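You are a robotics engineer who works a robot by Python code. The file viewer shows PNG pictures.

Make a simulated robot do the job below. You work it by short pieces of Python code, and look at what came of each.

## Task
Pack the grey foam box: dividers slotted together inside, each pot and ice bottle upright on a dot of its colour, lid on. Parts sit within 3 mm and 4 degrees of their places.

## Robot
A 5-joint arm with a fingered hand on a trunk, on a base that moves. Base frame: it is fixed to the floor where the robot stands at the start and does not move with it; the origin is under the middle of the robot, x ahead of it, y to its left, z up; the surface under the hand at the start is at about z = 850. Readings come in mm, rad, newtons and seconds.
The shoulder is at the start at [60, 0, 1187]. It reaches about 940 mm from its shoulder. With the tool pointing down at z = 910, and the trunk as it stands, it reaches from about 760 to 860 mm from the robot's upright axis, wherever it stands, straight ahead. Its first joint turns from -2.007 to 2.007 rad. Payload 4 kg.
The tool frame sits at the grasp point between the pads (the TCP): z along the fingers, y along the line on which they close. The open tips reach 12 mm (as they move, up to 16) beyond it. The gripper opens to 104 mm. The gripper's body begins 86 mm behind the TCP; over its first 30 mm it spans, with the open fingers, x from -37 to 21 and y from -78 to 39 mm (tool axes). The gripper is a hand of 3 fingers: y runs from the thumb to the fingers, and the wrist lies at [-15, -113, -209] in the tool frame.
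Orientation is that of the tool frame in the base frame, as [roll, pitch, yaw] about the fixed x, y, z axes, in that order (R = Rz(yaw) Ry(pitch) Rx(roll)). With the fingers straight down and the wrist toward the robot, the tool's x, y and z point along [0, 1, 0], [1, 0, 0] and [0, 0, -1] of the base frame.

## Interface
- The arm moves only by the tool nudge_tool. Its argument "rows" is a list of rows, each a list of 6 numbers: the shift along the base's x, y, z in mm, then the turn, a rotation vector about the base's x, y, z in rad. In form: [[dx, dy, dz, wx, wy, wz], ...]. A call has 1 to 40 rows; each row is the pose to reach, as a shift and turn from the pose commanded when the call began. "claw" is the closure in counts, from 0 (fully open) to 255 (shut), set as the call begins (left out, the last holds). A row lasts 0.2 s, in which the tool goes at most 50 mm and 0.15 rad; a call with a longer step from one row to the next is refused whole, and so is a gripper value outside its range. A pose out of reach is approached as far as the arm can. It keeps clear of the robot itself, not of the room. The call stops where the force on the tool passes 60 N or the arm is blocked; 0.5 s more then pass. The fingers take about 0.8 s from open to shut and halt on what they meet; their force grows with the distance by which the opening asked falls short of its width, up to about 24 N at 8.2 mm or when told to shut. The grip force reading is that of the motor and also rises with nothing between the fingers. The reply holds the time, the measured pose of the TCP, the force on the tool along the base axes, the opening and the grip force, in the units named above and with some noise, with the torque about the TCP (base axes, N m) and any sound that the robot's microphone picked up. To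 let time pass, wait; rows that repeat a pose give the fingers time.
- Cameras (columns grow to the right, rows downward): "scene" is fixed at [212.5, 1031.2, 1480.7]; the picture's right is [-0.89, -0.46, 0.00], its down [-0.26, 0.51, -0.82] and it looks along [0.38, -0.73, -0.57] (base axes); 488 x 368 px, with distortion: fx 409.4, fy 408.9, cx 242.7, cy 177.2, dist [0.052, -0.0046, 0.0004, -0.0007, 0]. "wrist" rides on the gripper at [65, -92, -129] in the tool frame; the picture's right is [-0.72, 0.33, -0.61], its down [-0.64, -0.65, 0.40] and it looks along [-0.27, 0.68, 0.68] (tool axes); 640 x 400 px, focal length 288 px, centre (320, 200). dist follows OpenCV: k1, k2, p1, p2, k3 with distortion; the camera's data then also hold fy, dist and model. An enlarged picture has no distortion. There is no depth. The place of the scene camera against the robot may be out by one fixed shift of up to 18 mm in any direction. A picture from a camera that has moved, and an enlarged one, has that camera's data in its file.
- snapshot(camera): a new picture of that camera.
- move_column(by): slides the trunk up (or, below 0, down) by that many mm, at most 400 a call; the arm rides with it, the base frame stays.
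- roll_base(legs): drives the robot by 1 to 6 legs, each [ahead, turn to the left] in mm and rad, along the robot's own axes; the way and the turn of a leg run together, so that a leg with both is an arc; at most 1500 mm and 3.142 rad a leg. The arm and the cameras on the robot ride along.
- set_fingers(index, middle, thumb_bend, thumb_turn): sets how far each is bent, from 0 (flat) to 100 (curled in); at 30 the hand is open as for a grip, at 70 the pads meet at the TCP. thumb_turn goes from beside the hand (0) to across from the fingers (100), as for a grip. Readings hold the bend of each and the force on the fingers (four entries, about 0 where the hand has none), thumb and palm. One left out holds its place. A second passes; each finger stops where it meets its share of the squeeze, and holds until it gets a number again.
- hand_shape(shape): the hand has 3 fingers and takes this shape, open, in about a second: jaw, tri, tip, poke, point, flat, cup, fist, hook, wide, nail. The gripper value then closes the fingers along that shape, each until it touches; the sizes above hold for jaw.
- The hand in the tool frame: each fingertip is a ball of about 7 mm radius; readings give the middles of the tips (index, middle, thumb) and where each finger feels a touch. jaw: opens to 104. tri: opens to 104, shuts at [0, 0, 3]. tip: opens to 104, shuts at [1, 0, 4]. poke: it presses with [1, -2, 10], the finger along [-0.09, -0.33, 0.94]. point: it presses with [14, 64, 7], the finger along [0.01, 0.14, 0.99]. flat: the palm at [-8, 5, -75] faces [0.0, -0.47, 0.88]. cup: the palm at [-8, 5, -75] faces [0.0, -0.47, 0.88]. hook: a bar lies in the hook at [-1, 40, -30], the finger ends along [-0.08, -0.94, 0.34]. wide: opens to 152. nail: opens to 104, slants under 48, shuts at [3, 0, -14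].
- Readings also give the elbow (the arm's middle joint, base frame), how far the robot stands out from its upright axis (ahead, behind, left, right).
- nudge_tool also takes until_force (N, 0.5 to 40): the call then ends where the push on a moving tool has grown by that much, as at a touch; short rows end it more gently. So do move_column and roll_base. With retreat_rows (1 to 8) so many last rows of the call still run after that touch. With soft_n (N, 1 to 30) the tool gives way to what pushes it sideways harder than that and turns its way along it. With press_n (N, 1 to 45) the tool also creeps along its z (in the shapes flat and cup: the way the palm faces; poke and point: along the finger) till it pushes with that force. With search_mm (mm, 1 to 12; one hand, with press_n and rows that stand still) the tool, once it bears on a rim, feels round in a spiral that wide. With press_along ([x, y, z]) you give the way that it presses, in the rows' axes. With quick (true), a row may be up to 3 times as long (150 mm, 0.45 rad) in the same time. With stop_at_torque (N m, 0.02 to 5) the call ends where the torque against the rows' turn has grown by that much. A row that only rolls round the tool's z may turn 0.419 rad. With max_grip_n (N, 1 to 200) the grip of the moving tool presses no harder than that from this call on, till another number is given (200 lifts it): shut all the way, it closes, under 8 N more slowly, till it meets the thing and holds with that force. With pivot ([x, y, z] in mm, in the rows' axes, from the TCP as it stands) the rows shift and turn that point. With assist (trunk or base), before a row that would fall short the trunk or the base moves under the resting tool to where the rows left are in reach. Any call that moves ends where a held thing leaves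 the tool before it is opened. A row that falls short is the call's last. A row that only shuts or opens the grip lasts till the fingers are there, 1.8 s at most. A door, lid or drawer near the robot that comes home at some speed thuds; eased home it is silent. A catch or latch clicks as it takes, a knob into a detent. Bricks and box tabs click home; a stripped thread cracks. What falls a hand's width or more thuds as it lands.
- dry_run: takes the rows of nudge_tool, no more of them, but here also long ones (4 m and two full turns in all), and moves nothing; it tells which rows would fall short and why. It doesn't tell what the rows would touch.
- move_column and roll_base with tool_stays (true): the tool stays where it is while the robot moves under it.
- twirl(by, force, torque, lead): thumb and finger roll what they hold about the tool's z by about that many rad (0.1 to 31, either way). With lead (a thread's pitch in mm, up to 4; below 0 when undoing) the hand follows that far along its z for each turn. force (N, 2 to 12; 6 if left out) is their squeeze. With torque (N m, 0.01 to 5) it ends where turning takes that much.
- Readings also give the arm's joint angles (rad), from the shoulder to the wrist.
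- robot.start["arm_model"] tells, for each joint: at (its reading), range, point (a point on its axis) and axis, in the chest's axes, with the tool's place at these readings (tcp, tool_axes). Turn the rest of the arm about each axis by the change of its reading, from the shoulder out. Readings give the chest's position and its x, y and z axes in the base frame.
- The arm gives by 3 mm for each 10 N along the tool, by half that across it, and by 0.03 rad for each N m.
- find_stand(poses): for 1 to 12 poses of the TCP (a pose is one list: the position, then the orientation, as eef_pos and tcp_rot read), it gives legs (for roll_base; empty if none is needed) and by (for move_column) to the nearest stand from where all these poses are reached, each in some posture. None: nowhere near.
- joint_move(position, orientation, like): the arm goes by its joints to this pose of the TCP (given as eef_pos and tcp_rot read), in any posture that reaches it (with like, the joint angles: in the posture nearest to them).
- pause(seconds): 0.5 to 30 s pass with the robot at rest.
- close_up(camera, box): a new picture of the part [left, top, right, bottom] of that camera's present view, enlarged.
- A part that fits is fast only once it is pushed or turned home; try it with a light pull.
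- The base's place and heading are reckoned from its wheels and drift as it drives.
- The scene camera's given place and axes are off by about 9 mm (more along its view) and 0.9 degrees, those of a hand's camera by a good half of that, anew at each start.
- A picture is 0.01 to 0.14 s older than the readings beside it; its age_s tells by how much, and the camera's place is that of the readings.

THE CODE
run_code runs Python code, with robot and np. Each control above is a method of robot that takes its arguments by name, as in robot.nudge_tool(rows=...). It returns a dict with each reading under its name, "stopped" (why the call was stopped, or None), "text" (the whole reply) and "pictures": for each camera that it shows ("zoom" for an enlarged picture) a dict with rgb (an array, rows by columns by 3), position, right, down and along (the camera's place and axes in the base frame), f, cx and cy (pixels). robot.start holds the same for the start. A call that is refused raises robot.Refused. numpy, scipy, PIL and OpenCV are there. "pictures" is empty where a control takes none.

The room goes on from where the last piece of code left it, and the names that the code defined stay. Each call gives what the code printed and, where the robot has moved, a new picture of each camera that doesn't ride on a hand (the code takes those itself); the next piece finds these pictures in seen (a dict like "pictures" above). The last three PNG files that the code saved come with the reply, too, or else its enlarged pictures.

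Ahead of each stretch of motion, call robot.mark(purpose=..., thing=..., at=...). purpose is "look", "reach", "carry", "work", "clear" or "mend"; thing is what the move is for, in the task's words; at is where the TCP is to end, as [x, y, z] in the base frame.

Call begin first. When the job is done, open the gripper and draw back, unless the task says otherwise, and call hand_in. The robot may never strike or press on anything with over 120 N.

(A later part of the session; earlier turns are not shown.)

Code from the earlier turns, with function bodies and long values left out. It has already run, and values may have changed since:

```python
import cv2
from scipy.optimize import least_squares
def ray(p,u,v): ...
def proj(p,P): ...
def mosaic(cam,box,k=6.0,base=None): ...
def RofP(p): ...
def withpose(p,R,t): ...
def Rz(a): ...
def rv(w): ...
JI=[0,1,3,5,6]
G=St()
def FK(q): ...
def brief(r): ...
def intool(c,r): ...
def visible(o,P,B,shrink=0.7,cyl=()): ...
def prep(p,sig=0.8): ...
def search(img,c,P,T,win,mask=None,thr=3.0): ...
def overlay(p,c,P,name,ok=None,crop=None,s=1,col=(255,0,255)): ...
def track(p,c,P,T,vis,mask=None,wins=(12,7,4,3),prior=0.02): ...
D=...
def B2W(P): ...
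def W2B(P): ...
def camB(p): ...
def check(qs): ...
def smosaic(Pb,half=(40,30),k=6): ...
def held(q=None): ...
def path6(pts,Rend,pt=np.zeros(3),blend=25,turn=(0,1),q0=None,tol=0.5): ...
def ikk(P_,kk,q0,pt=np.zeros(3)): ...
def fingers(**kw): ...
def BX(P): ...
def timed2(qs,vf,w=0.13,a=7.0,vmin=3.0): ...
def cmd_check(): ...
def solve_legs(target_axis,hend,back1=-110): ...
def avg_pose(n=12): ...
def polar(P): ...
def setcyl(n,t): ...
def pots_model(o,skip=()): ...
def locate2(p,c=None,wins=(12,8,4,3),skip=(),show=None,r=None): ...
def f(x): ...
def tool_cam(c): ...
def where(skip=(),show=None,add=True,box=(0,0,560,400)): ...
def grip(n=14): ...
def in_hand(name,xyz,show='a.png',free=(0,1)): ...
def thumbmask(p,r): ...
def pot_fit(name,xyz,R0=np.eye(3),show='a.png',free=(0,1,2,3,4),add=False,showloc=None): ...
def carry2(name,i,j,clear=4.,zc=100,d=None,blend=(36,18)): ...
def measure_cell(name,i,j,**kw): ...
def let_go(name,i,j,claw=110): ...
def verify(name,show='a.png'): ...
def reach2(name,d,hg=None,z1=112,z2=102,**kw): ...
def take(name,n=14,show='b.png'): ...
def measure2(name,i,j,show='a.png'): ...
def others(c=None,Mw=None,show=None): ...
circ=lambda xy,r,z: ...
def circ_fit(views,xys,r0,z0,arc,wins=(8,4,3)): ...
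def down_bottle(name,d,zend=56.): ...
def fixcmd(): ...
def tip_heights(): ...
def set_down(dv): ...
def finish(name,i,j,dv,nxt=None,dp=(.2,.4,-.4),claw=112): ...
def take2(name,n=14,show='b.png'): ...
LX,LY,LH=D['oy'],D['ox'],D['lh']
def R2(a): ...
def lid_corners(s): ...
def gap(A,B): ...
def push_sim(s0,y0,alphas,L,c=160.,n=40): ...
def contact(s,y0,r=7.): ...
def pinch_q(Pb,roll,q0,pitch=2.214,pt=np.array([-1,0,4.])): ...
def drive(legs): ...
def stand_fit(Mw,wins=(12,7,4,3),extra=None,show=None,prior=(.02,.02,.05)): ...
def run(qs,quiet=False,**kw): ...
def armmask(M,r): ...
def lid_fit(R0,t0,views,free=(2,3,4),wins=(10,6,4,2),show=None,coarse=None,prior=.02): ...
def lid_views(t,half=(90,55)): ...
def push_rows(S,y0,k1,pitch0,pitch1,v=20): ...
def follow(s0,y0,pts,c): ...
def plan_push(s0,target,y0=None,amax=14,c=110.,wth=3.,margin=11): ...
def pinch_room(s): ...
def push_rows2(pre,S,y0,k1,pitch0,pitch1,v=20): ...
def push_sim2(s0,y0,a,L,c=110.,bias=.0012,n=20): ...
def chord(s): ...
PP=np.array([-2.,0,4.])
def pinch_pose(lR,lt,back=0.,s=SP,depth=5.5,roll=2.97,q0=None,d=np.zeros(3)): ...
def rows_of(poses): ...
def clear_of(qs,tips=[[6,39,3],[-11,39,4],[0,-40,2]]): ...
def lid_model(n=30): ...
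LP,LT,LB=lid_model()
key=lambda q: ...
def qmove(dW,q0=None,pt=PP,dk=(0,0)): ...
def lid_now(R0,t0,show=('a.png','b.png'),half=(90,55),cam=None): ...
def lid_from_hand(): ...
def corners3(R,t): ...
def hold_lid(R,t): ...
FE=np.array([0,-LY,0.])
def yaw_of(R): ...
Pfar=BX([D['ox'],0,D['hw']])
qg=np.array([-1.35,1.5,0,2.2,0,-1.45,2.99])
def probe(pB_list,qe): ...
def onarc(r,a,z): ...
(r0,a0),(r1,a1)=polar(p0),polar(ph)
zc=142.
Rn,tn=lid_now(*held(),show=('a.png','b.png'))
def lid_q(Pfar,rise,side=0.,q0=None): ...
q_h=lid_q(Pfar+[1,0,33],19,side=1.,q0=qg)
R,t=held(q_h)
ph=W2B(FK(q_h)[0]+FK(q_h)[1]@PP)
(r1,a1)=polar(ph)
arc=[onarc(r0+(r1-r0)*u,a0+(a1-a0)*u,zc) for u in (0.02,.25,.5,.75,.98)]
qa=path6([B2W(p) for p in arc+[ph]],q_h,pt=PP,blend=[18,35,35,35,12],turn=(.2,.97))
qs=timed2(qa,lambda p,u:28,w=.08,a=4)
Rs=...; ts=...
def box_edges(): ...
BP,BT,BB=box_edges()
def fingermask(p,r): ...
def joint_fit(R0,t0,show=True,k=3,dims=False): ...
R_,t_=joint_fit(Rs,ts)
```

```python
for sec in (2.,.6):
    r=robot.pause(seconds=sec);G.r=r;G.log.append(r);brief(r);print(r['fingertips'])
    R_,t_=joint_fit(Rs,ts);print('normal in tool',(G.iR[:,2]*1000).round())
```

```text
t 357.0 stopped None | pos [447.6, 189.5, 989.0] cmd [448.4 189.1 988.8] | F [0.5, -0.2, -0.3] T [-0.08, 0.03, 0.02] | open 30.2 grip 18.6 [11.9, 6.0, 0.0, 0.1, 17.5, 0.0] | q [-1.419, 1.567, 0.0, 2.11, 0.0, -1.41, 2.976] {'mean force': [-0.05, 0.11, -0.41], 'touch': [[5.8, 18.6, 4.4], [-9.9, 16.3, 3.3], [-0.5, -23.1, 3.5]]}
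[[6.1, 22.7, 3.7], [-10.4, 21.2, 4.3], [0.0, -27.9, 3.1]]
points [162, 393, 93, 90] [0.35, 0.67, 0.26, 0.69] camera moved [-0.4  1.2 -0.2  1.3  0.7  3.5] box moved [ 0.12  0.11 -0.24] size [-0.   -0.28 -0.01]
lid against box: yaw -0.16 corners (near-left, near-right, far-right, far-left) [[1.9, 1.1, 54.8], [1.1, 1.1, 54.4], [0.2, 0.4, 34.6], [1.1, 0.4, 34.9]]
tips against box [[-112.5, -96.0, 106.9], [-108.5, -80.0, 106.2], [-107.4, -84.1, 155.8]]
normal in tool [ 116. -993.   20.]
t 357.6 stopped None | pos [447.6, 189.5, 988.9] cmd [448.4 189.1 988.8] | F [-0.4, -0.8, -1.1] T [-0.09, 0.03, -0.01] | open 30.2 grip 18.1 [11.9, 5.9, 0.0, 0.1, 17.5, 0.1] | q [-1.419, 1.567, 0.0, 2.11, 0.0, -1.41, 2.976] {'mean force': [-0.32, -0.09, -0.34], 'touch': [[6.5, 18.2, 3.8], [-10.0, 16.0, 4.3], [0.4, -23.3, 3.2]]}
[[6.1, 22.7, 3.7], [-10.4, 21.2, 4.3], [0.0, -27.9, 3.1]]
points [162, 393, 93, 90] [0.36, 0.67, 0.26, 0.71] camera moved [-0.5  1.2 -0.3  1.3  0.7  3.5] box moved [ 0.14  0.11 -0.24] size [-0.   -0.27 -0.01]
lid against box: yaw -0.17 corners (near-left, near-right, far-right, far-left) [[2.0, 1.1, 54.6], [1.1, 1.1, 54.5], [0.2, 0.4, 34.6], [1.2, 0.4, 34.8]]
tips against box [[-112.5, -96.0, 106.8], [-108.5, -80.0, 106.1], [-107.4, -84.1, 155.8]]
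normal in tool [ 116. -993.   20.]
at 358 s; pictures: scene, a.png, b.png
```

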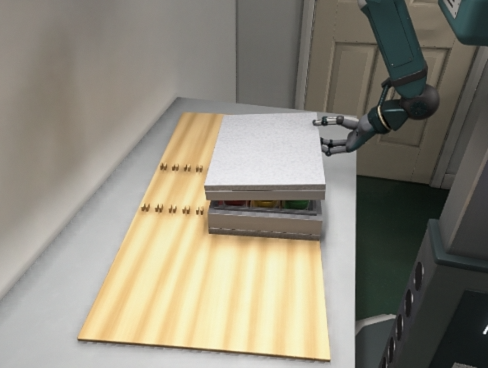

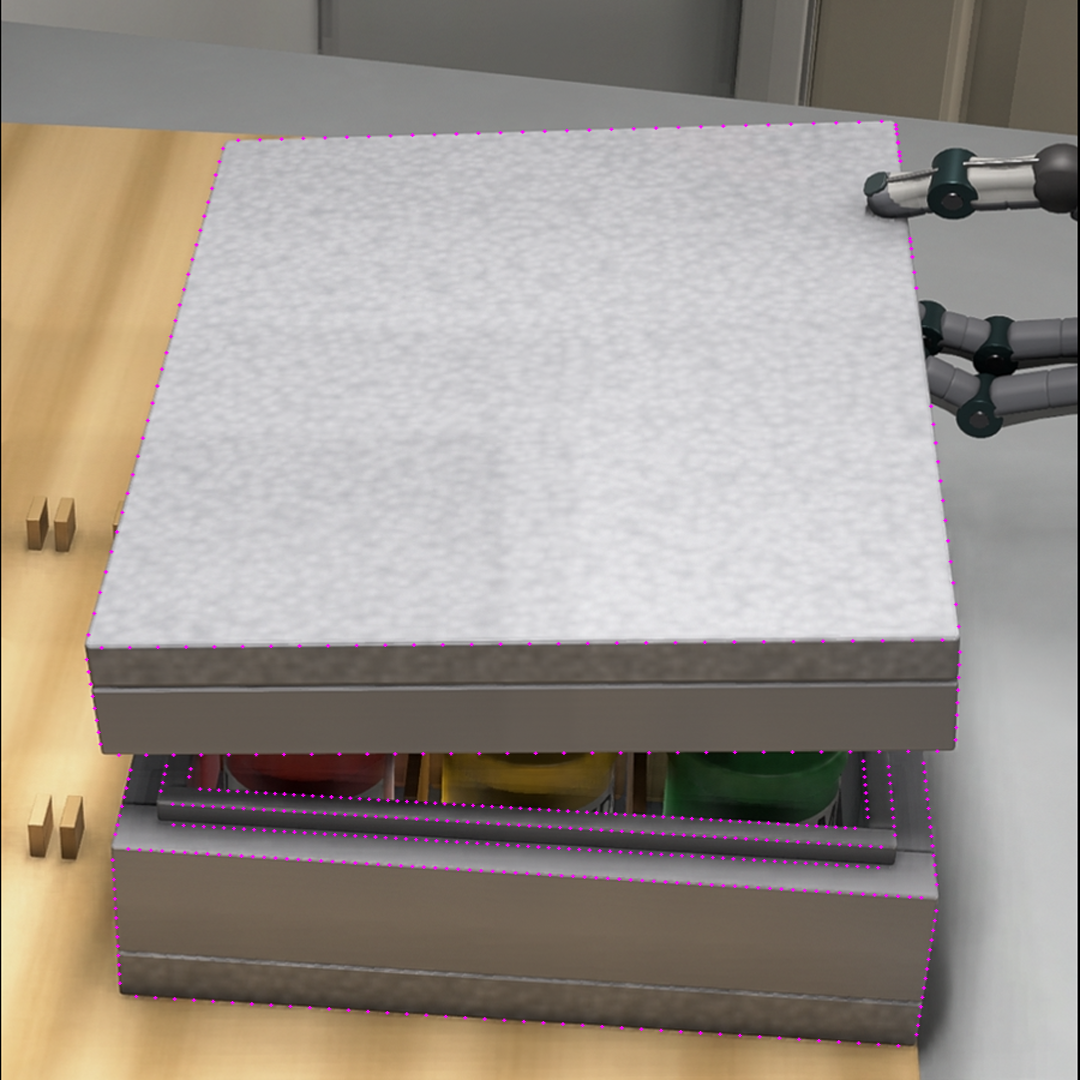

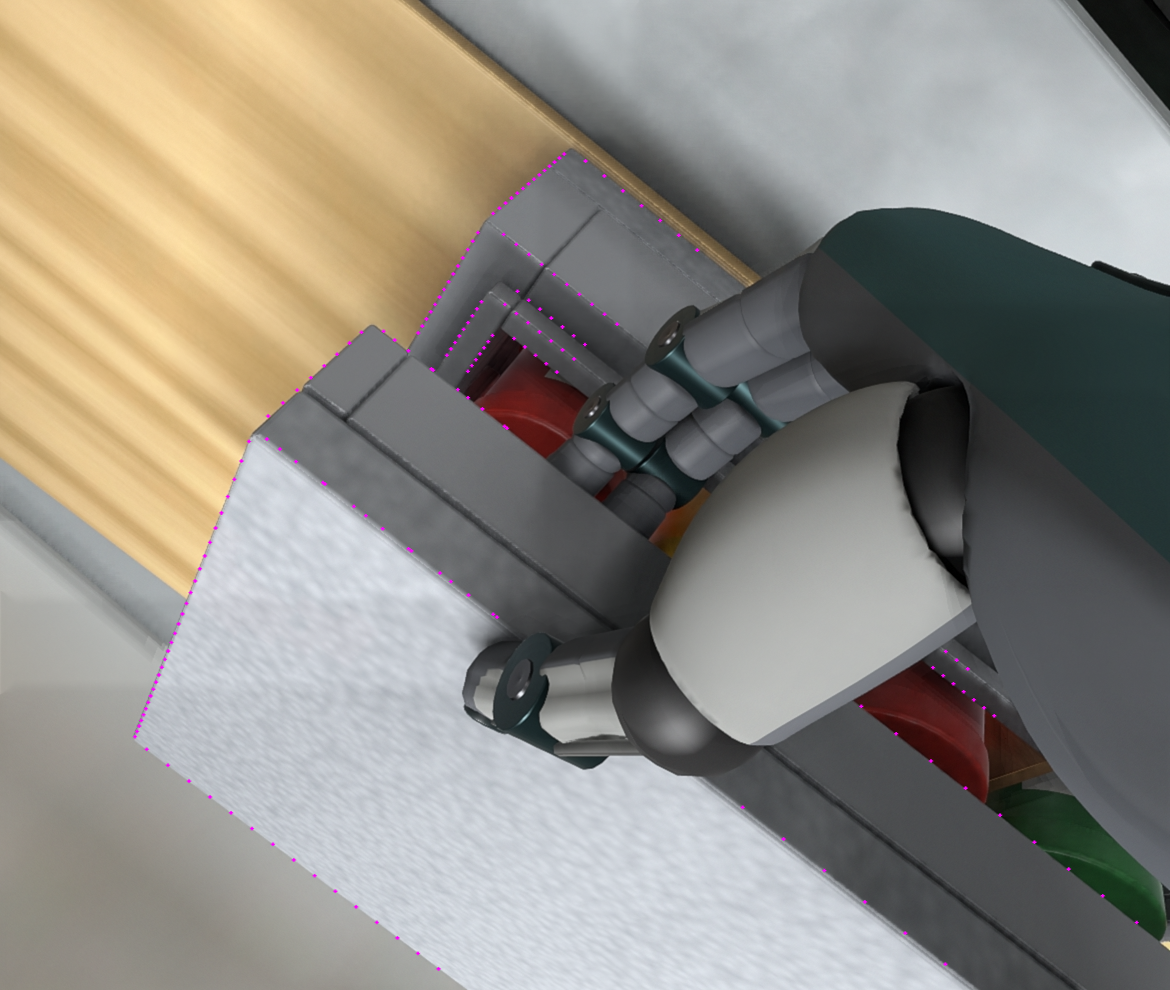

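```python
def on_face(u,v):
    o,d=ray(G.cw,u,v);o=G.lR.T@(o-G.lt);d=G.lR.T@d;return o+d*(LY-o[1])/d[1]
print('skirt seam',[on_face(*uv).round(1) for uv in ((406,355),(347,417),(372,325),(303,392))])
def lid_go(target,rise,side=0.,v=8,n_hold=0,**kw):
    """far edge's middle to target (mm against the ledge's far edge, box axes), from the last joint fit"""
    Pf=BX([D['ox']+target[0],target[1],D['hw']+target[2]]);qe=lid_q(Pf,rise,side)
    pt=G.ot+G.oR@FE*G.sc;qa=path6([B2W(Pf)],qe,pt=pt) if np.linalg.norm(W2B(G.p+G.R@pt)-Pf)>9 else [G.q+(qe-G.q)*u for u in np.linspace(0,1,9)]
    qs=timed2(qa,lambda p,u:v,w=.02,a=1.5,vmin=1.2);qs=qs+[qs[-1]]*n_hold;R,t=held(qe);print('goal yaw %.2f'%(yaw_of(R)-90.2),qe[JI].round(3),len(qs))
    if check(qs): return run(qs,**kw)
def rehold():
    rR,rt=G.rel;hold_lid(G.boxR@rR,BX(rt))
rehold()
r=lid_go([1.3,0,11],24,v=7,n_hold=5)
R_,t_=joint_fit(*held())
```

```text
skirt seam [array([-142.2,  118.8,    1.4]), array([-141.7,  118.8,   23.2]), array([-152. ,  118.8,    0.6]), array([-151.3,  118.8,   24.9])]
goal yaw -0.00 [-1.42  1.62  2.03 -1.37  2.97] 11
11 rows: every row is in reach
t 359.9 stopped None | pos [451.7, 189.2, 969.2] cmd [450.2 188.8 969.1] | F [0.0, -0.6, -1.1] T [-0.06, 0.05, 0.05] | open 30.2 grip 17.8 [11.9, 6.1, 0.1, 0.0, 17.6, 0.0] | q [-1.417, 1.614, 0.0, 2.044, 0.0, -1.382, 2.971] {'mean force': [0.02, -0.09, -0.45], 'touch': [[6.4, 17.9, 3.5], [-10.1, 15.3, 3.4], [0.3, -23.1, 2.7]], "joints allow a turn about the tool's z of": [0.0, 0.0]}
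points [161, 282, 94, 91] [0.3, 0.8, 0.27, 0.53] camera moved [-1.4  1.3 -0.3  2.6  0.9  2. ] box moved [ 0.09  0.13 -0.29] size [-0.66 -0.01 -0.01]
lid against box: yaw -0.10 corners (near-left, near-right, far-right, far-left) [[4.2, -1.1, 33.2], [3.7, -1.1, 34.8], [2.7, -1.6, 12.5], [3.2, -1.6, 10.9]]
tips against box [[-110.3, -97.4, 86.9], [-106.4, -81.5, 86.1], [-104.8, -85.4, 135.7]]
at 360 s; pictures: scene, a.png, b.png
```

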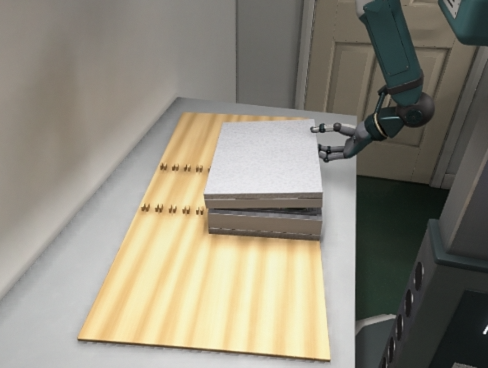

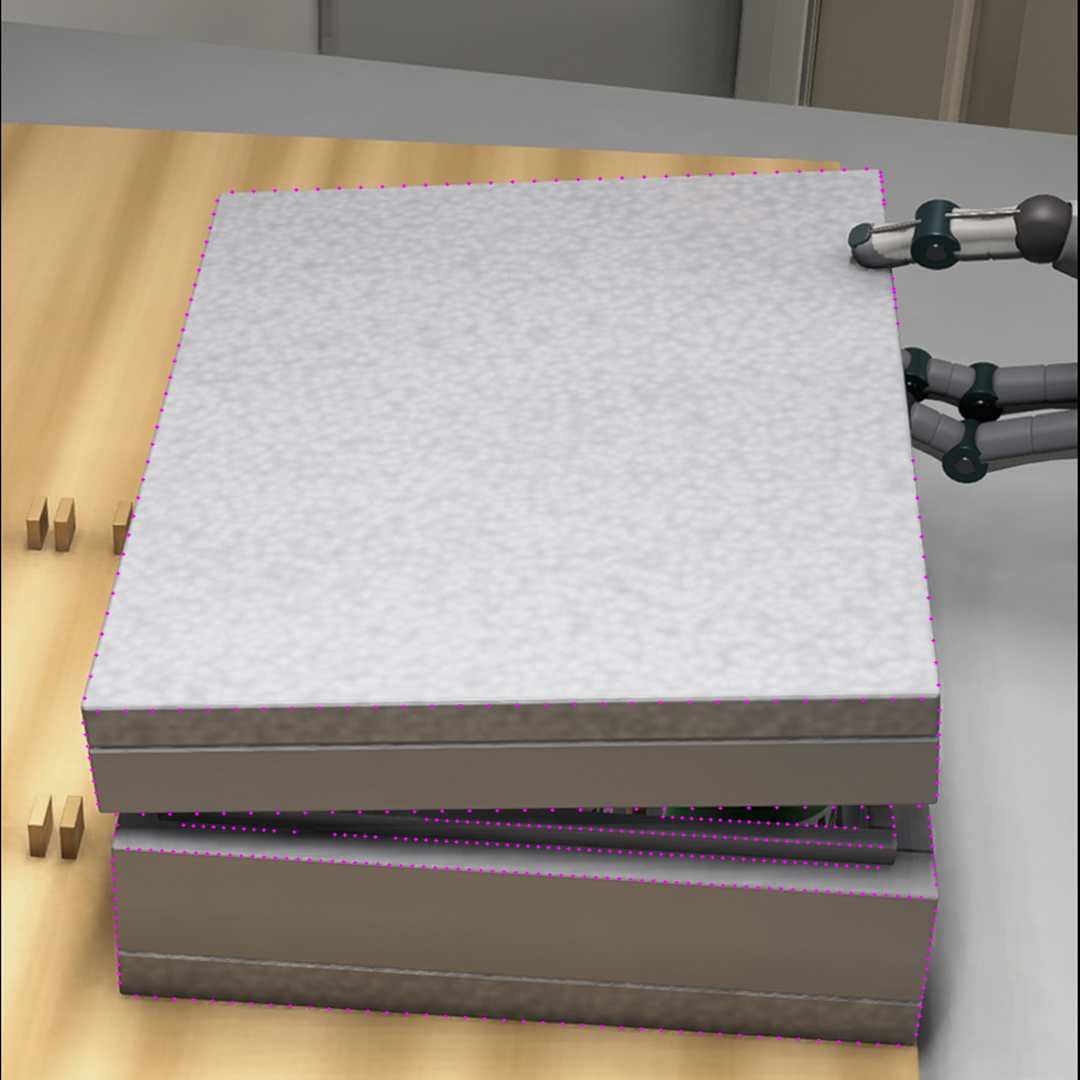

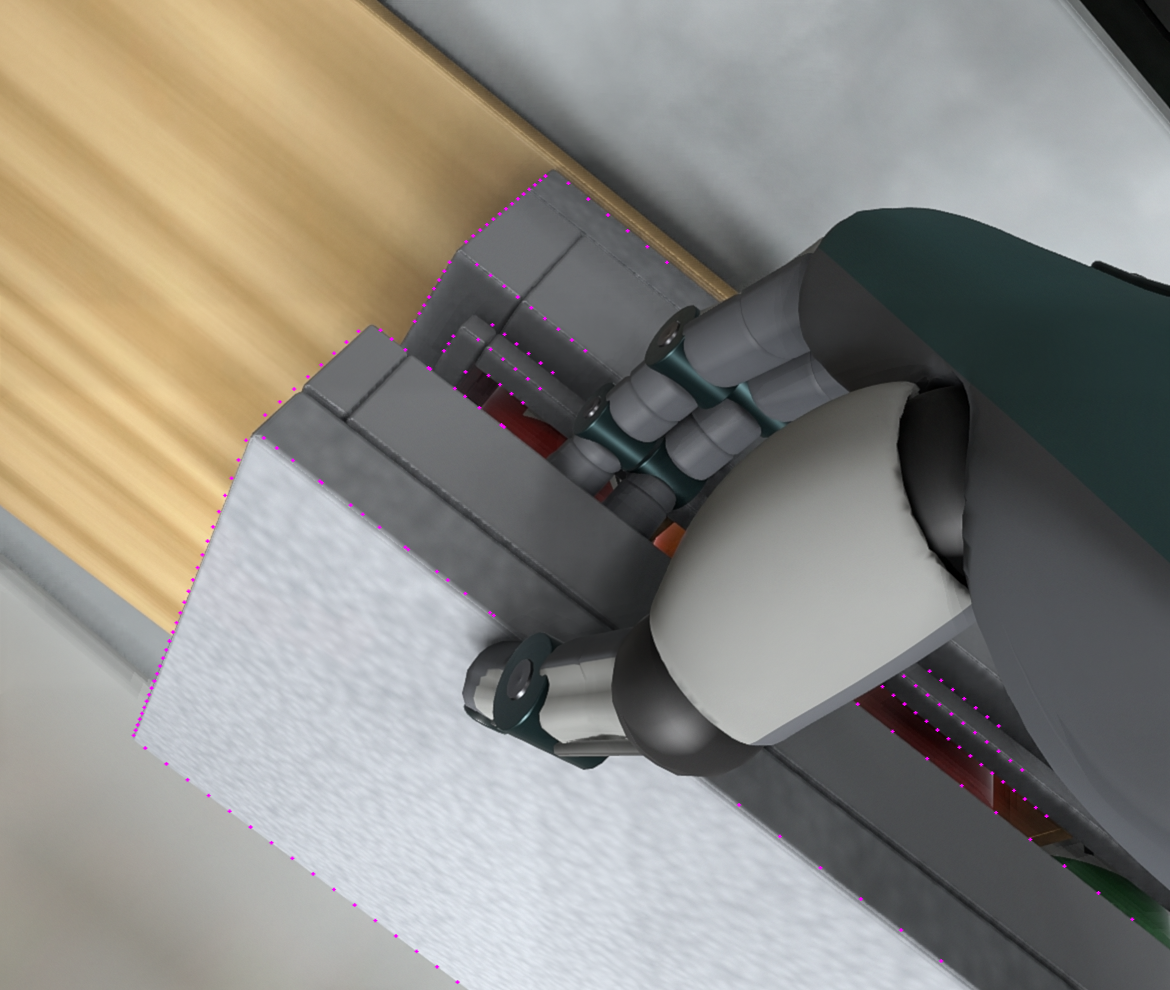

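```python
import inspect
rehold()
R,t=joint_fit(*held(),dims=False)
print(G.r['text'][:900])
print(D, G.sc, FE)
```

```text
points [161, 282, 94, 91] [0.29, 0.78, 0.28, 0.57] camera moved [-1.4  1.3 -0.3  2.6  0.9  2. ] box moved [ 0.09  0.12 -0.28] size [-0.68 -0.01 -0.01]
lid against box: yaw -0.10 corners (near-left, near-right, far-right, far-left) [[4.2, -1.1, 33.1], [3.7, -1.1, 34.8], [2.7, -1.6, 12.5], [3.2, -1.6, 10.9]]
tips against box [[-110.3, -97.4, 86.9], [-106.4, -81.5, 86.1], [-104.8, -85.4, 135.7]]
time: 359.9
eef_pos: [451.7, 189.2, 969.2]
tcp_rot: [-1.636, -0.129, -1.331]
force: [0.0, -0.6, -1.1]
mean force: [0.02, -0.09, -0.45]
torque: [-0.06, 0.05, 0.05]
opening: 30.2
gripper_force: 17.8
shape: jaw
bend: [58.0, 60.0, 55.0, 100.0]
finger forces: [11.9, 6.1, 0.1, 0.0, 17.6, 0.0]
fingertips: [[6.1, 22.7, 3.7], [-10.4, 21.2, 4.3], [0.0, -27.9, 3.1]]
touch: [[6.4, 17.9, 3.5], [-10.1, 15.3, 3.4], [0.3, -23.1, 2.7]]
joint angles: [-1.417, 1.614, 0.0, 2.044, 0.0, -1.382, 2.971]
elbow: [388.9, 190.4, 1419.5]
joints allow a turn about the tool's z of: [0.0, 0.0]
trunk travel left (down, up): [-987.0, 3.0]
robot x, y, heading: [36.0, 204.4, -1.29]
stands out: [286.0, 286.0, 408.0, 326.0]
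chest position: [38.8, 203.9, 1470.6]
chest axes: [[0.2773, -0.9608, 0.0], [0.9608, 0.2773, -0.0003], [0.0002, 0.0001, 1.0]]
{'ox': np.float64(118.76604904687589), 'oy': np.float64(152.4892335420872), 'hw': np.float64(58.558812594018065), 'hf': 17.8, 'lx': np.float64(106.71752400009295), 'ly': np.float64(140.55285502722353), 'hl': np.float64(66.4118856583425), 'ix': np.float64(99.36022751355412), 'iy': np.float64(132.96896247123658), 'pitch': 67.45, 'rd': np.float64(28.66189427927629), 'd0': np.float64(146.09897478358326), 'dp': np.float64(31.726062676247455), 'dy': -0.5, 'dL': 131.0, 'dS': 98.2, 'dh': np.float64(46.72881142107765), 'dt': np.float64(2.030443221881113), 'lcx': np.float64(54.6127657136131), 'lcy': np.float64(-292.66729702874073), 'lyaw': np.float64(0.001526064198140615), 'lh': np.float64(37.89379601113757)} 1.0076853962487615 [   0.   -118.77    0.  ]
at 360 s; pictures: a.png, b.png
```

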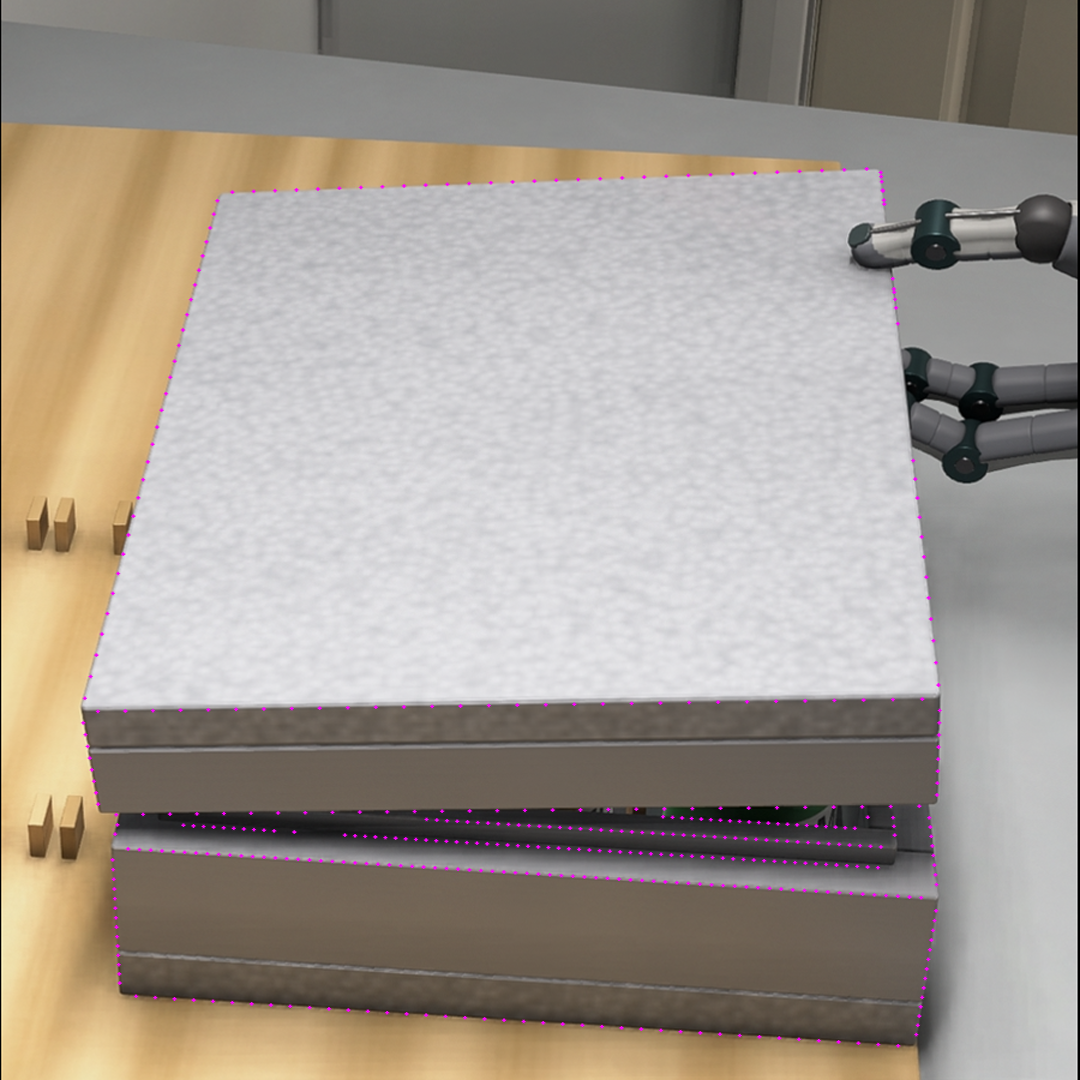

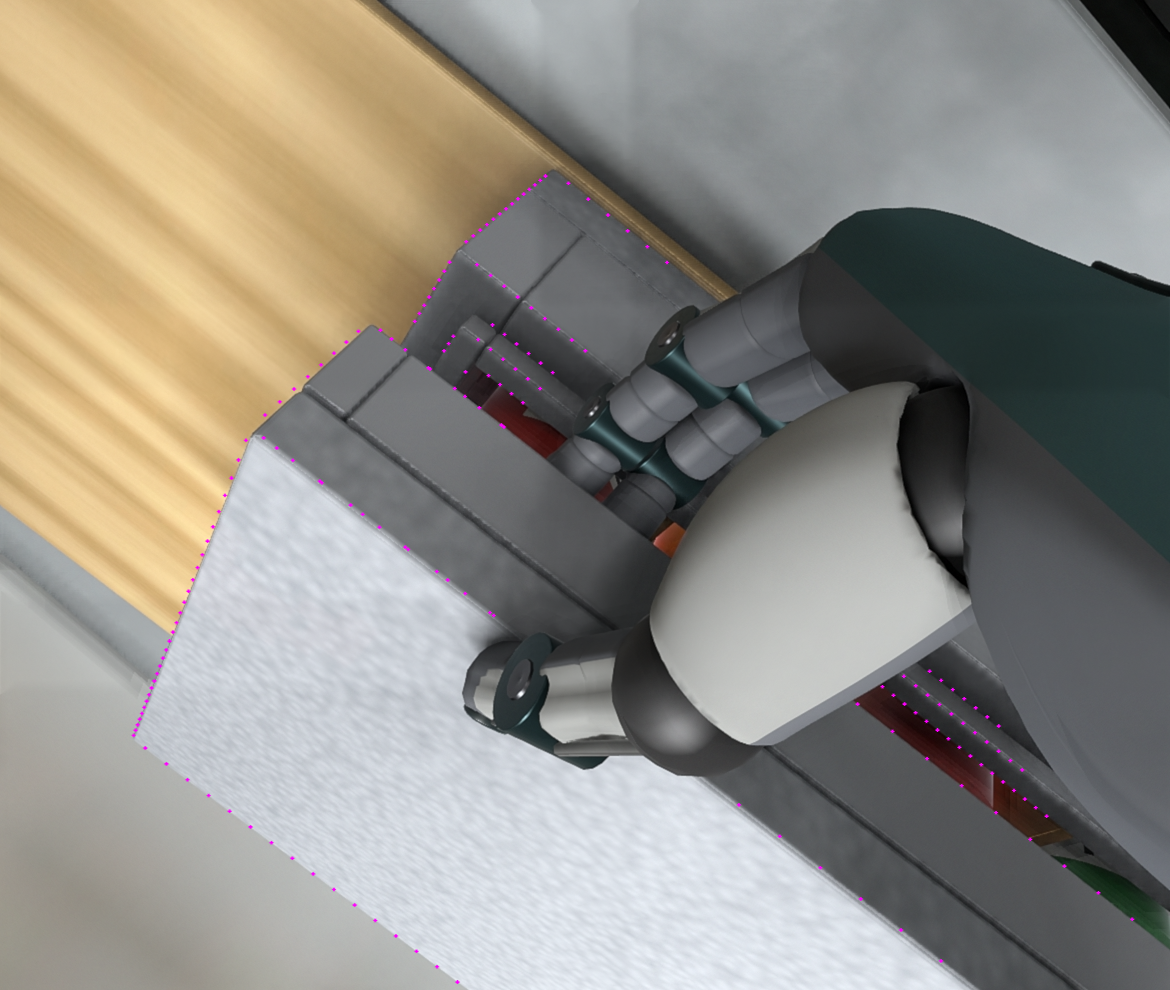

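```python
rehold()
qe=lid_q(BX([D['ox']+.8,0,D['hw']+0.3]),24.5,0)
robot.mark(purpose='carry',thing='lid',at=FK(qe)[0].round(0).tolist())
r=lid_go([.8,0,0.3],24.5,0,v=4,n_hold=5,until_force=4)
R,t=joint_fit(*held())
```

```text
goal yaw -0.08 [-1.42  1.64  2.01 -1.35  2.97] 9
9 rows: every row is in reach
TEXT time: 361.5 | eef_pos: [448.1, 188.5, 961.7] | tcp_rot: [-1.649, -0.126, -1.33] | force: [-0.5, -0.8, 1.2] | torque: [-0.04, 0.05, 0.03] | opening: 30.2 | gripper_force: 18.3 | shape: jaw | bend: [59.0, 60.0, 55.0, 100.0] | finger forces: [12.2, 7.4, 0.1, 0.0, 17.7, 0.0] | fingertips: [[5.4, 20.8, 3.4], [-11.1, 19.5, 4
t 361.5 stopped stopped in row 5: the force on the tool changed by as much as was asked; the commanded pose now lies on the row's line, as far along as the tool got | pos [448.1, 188.5, 961.7] cmd [447.7 188.4 963.6] | F [-0.5, -0.8, 1.2] T [-0.04, 0.05, 0.03] | open 30.2 grip 18.3 [12.2, 7.4, 0.1, 0.0, 17.7, 0.0] | q [-1.419, 1.628, 0.0, 2.032, 0.0, -1.372, 2.974] {'touch': [[5.8, 17.2, 4.9], [-10.5, 15.2, 4.0], [-0.4, -23.6, 2.3]], "joints allow a turn about the tool's z of": [0.0, 0.0], 'stopped in row 5': "the force on the tool changed by as much as was asked; the commanded pose now lies on the row's line, as far along as the tool got"}
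points [163, 194, 94, 80] [0.26, 0.65, 0.32, 0.43] camera moved [-2.3  1.1 -0.2  0.9  2.   3. ] box moved [ 0.27  0.3  -0.14] size [-1.45  0.   -0.  ]
lid against box: yaw -0.19 corners (near-left, near-right, far-right, far-left) [[1.6, 0.1, 27.7], [0.6, 0.1, 28.1], [-0.9, -0.7, 2.0], [0.1, -0.7, 1.7]]
tips against box [[-113.5, -94.7, 81.4], [-109.2, -78.9, 80.4], [-107.7, -83.4, 129.5]]
at 361 s; pictures: scene, a.png, b.png
```

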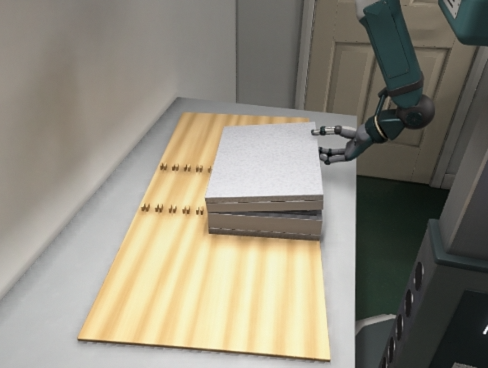

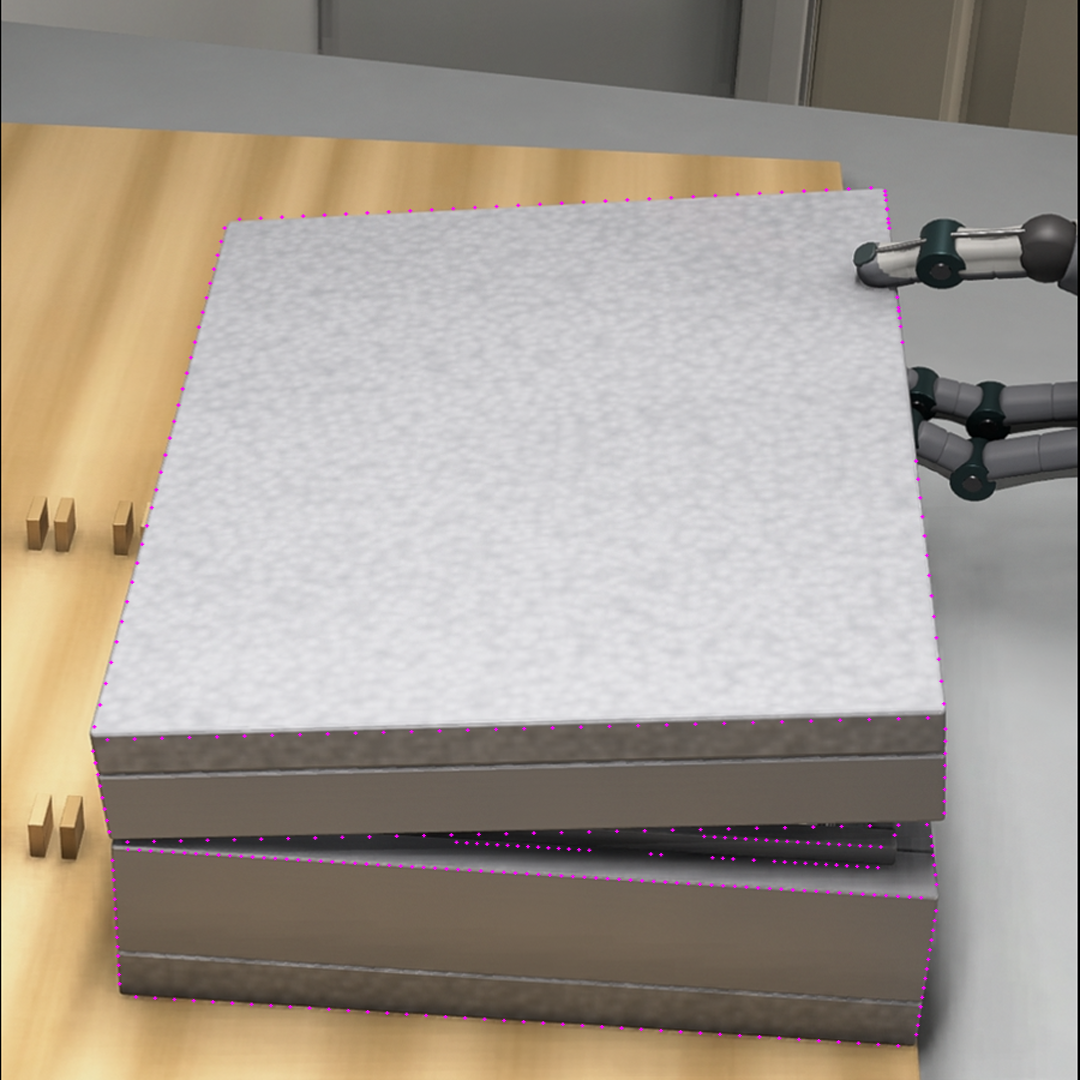

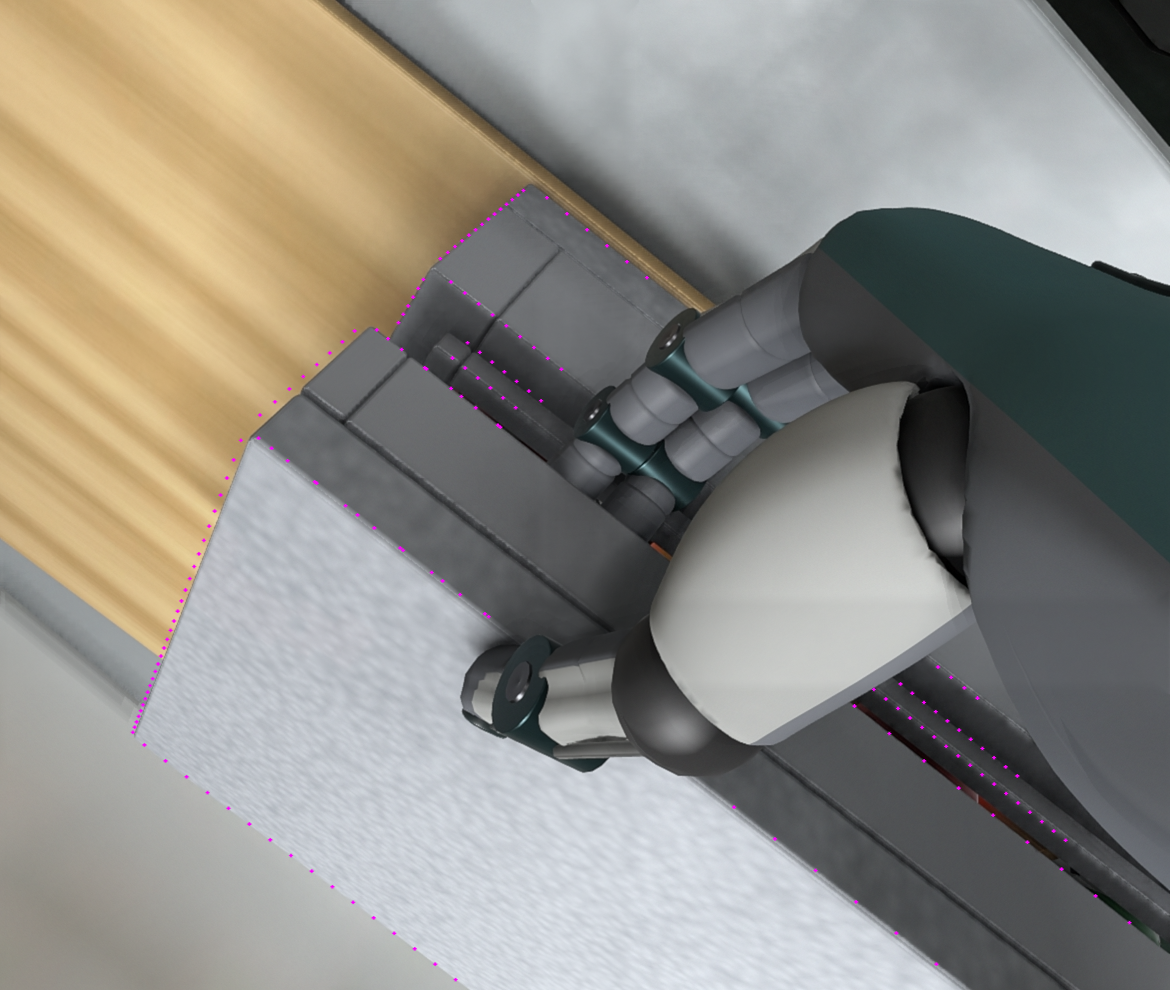

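```python
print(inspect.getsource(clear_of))
e=cmd_check()
print(G.r['text'][:1000])
s=robot.snapshot(camera='scene');print(s.get('eef_pos'),s.get('force'),s.get('mean force'))
from PIL import Image
z1=robot.close_up(camera='scene',box=[198,180,258,225])['pictures']['zoom']['rgb']
z2=robot.close_up(camera='scene',box=[295,118,375,178])['pictures']['zoom']['rgb']
Image.fromarray(np.hstack([z1,z2])).resize((1952,736),Image.LANCZOS).save('a.png')
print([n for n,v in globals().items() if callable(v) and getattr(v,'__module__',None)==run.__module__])
```

```text
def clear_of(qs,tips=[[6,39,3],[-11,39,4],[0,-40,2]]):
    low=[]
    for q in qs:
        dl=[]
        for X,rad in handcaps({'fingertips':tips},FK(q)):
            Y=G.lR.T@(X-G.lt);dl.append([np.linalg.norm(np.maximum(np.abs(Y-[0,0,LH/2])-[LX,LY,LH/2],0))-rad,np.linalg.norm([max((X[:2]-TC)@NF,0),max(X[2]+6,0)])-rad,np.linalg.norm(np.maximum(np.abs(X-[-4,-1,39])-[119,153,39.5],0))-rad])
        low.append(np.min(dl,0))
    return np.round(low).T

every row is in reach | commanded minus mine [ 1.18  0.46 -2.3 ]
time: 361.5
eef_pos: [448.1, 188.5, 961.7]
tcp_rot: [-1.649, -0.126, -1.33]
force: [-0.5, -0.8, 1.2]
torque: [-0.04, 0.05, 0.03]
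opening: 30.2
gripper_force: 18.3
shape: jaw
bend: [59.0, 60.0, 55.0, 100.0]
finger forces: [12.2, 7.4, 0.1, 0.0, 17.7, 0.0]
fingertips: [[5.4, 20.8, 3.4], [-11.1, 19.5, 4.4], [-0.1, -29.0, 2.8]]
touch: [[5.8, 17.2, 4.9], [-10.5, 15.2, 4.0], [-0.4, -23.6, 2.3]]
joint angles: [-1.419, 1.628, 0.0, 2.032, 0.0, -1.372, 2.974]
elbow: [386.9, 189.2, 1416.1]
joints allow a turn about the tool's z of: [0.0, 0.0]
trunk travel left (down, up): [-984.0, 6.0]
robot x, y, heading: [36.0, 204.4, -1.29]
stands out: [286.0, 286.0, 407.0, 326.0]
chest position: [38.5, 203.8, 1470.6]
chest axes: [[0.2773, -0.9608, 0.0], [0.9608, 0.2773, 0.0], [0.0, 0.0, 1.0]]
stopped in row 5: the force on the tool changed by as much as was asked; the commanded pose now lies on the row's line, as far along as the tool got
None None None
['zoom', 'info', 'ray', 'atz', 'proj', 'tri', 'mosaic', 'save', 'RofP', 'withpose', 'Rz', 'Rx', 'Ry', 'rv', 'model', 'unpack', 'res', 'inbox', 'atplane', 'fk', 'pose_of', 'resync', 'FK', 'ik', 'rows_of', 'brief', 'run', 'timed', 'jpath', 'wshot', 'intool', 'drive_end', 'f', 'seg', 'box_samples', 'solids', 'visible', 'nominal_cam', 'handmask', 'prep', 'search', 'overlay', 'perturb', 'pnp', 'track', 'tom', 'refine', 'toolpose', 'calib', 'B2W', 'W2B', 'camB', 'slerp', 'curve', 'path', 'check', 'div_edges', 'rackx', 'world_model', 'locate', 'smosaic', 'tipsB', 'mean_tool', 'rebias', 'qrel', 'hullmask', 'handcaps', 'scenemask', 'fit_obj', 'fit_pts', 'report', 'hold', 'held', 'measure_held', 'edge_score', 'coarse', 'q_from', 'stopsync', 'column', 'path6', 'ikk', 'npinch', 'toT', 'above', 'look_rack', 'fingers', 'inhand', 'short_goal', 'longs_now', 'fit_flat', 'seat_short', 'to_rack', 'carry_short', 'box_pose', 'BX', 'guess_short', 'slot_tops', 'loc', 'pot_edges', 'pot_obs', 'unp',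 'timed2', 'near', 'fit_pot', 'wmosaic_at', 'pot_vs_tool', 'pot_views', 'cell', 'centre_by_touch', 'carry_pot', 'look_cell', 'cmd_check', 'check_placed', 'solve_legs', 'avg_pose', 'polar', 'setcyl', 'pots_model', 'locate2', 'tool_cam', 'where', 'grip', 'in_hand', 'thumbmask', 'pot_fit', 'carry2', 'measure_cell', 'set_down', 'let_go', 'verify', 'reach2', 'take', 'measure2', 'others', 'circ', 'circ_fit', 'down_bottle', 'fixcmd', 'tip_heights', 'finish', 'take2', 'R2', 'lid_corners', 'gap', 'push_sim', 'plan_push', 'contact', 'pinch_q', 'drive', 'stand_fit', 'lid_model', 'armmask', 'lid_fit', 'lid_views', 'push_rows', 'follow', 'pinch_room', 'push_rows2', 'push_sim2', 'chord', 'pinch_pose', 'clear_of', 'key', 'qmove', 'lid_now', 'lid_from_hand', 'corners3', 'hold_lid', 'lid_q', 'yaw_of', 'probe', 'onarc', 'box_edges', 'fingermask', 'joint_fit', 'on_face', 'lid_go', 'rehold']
at 361 s; pictures: scene, a.png
```

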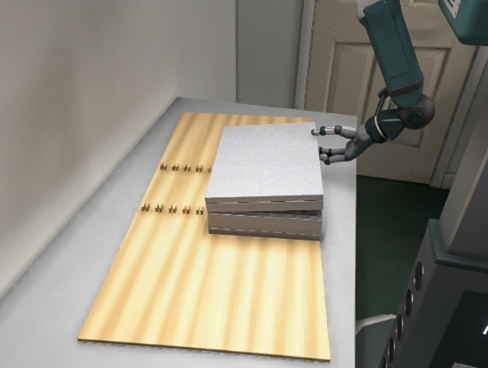

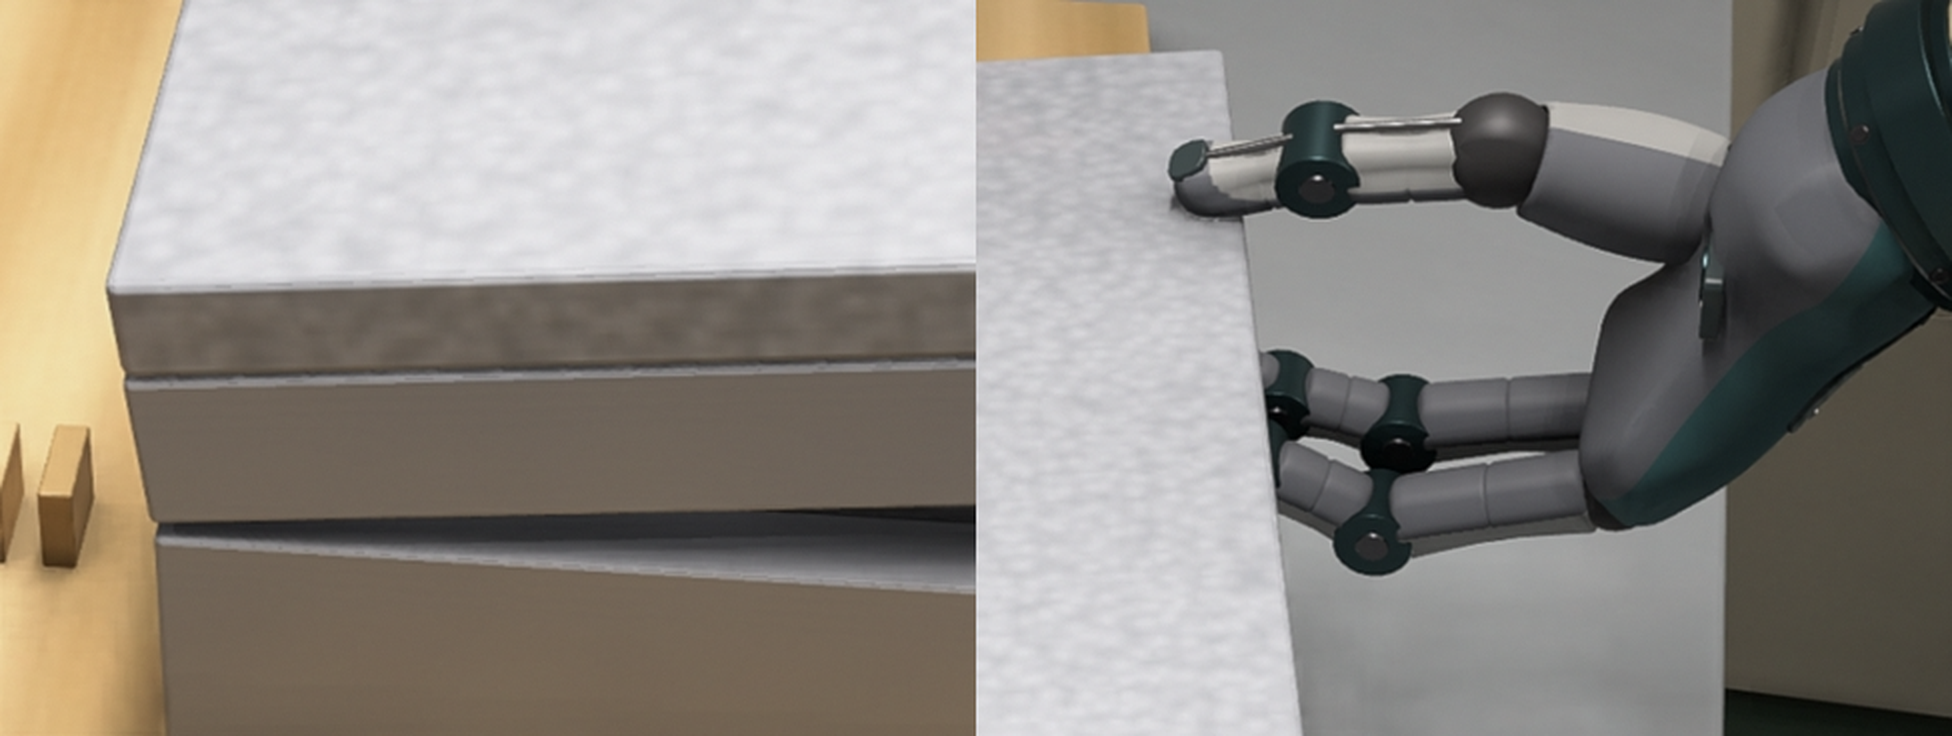

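```python
dW=G.Rb@np.array([-27.,0,1.])
qe=qmove(dW)
robot.mark(purpose='clear',thing='lid',at=FK(qe)[0].round(0).tolist())
r=fingers(thumb_bend=45)
print(r['text'][:700])
qa=[qmove(dW*u) for u in np.linspace(0,1,14)]
qs=timed2(qa,lambda p,u:4.5,w=.02,a=2.,vmin=1.5)
print(len(qs),check(qs))
G.qs_next=qs
```

```text
t 362.7 stopped None | pos [448.3, 188.9, 961.6] cmd [447.7 188.4 963.6] | F [-0.5, -0.3, 1.1] T [-0.05, -0.03, -0.04] | open 48.3 grip 0.6 [0.3, 0.5, 0.0, 0.0, 0.0, 0.0] | q [-1.421, 1.628, 0.0, 2.032, 0.0, -1.374, 2.976] {'mean force': [0.13, -0.1, 0.53], 'touch': [None, [-11.8, 41.5, -4.2], None]}
[[5.4, 20.8, 3.4], [-11.1, 19.5, 4.4], [-1.1, -42.3, 2.6]] [59.0, 61.0, 45.0, 100.0] along 38.5 normal 50.0 x 6.5
time: 362.7
eef_pos: [448.3, 188.9, 961.6]
tcp_rot: [-1.648, -0.125, -1.329]
force: [-0.5, -0.3, 1.1]
mean force: [0.13, -0.1, 0.53]
torque: [-0.05, -0.03, -0.04]
opening: 48.3
gripper_force: 0.6
shape: fingers
bend: [59.0, 61.0, 45.0, 100.0]
finger forces: [0.3, 0.5, 0.0, 0.0, 0.0, 0.0]
fingertips: [[5.4, 20.8, 3.4], [-11.1, 19.5, 4.4], [-1.1, -42.3, 2.6]]
touch: [-, [-11.8, 41.5, -4.2], -]
joint angles: [-1.421, 1.628, 0.0, 2.032, 0.0, -1.374, 2.976]
elbow: [387.0, 191.3, 1414.1]
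trunk travel left (down, up): [-984.0, 6.0]
robot x, y, heading: [36.0, 204.4, -1.29]
stands out: [286.0, 286.0, 407.0, 326.0]
chest position: [38.7, 203.8, 1470.6]
chest axes: [[0.2773, -0.9608, 0.0], [0.9608, 0.
8 rows: every row is in reach
8 True
at 363 s; pictures: scene
```

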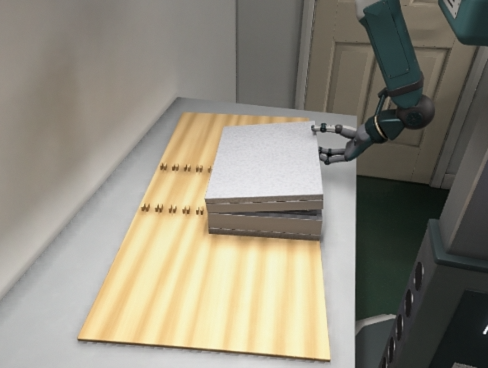

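```python
r=run(G.qs_next,until_force=5)
G.inhand=False
R0=G.boxR@Rz(np.pi/2);t0=BX([0,0,D['hw']])
R,t=joint_fit(R0,t0)
```

```text
t 364.6 stopped None | pos [424.8, 178.5, 961.2] cmd [423.1 177.2 964.6] | F [-1.0, 0.0, 0.0] T [0.0, 0.04, 0.02] | open 46.9 grip 0.1 [0.0, 0.1, 0.0, 0.1, 0.1, 0.0] | q [-1.4, 1.662, 0.0, 2.072, 0.0, -1.447, 2.972] {"joints allow a turn about the tool's z of": [0.0, 0.0]}
points [180, 113, 97, 20] [0.25, 0.56, 0.48, 0.47] camera moved [ 0.6 -0.5 -0.3  3.6 -1.3 -1. ] box moved [-0.07  0.03 -0.07] size [ 0.   -0.3   0.01]
lid against box: yaw 0.38 corners (near-left, near-right, far-right, far-left) [[-0.8, -1.4, 1.0], [1.3, -1.4, 1.6], [1.3, 0.1, 1.5], [-0.8, 0.1, 0.9]]
tips against box [[-136.4, -95.9, 78.4], [-131.8, -80.1, 77.6], [-129.3, -83.4, 138.9]]
at 365 s; pictures: scene, a.png, b.png
```

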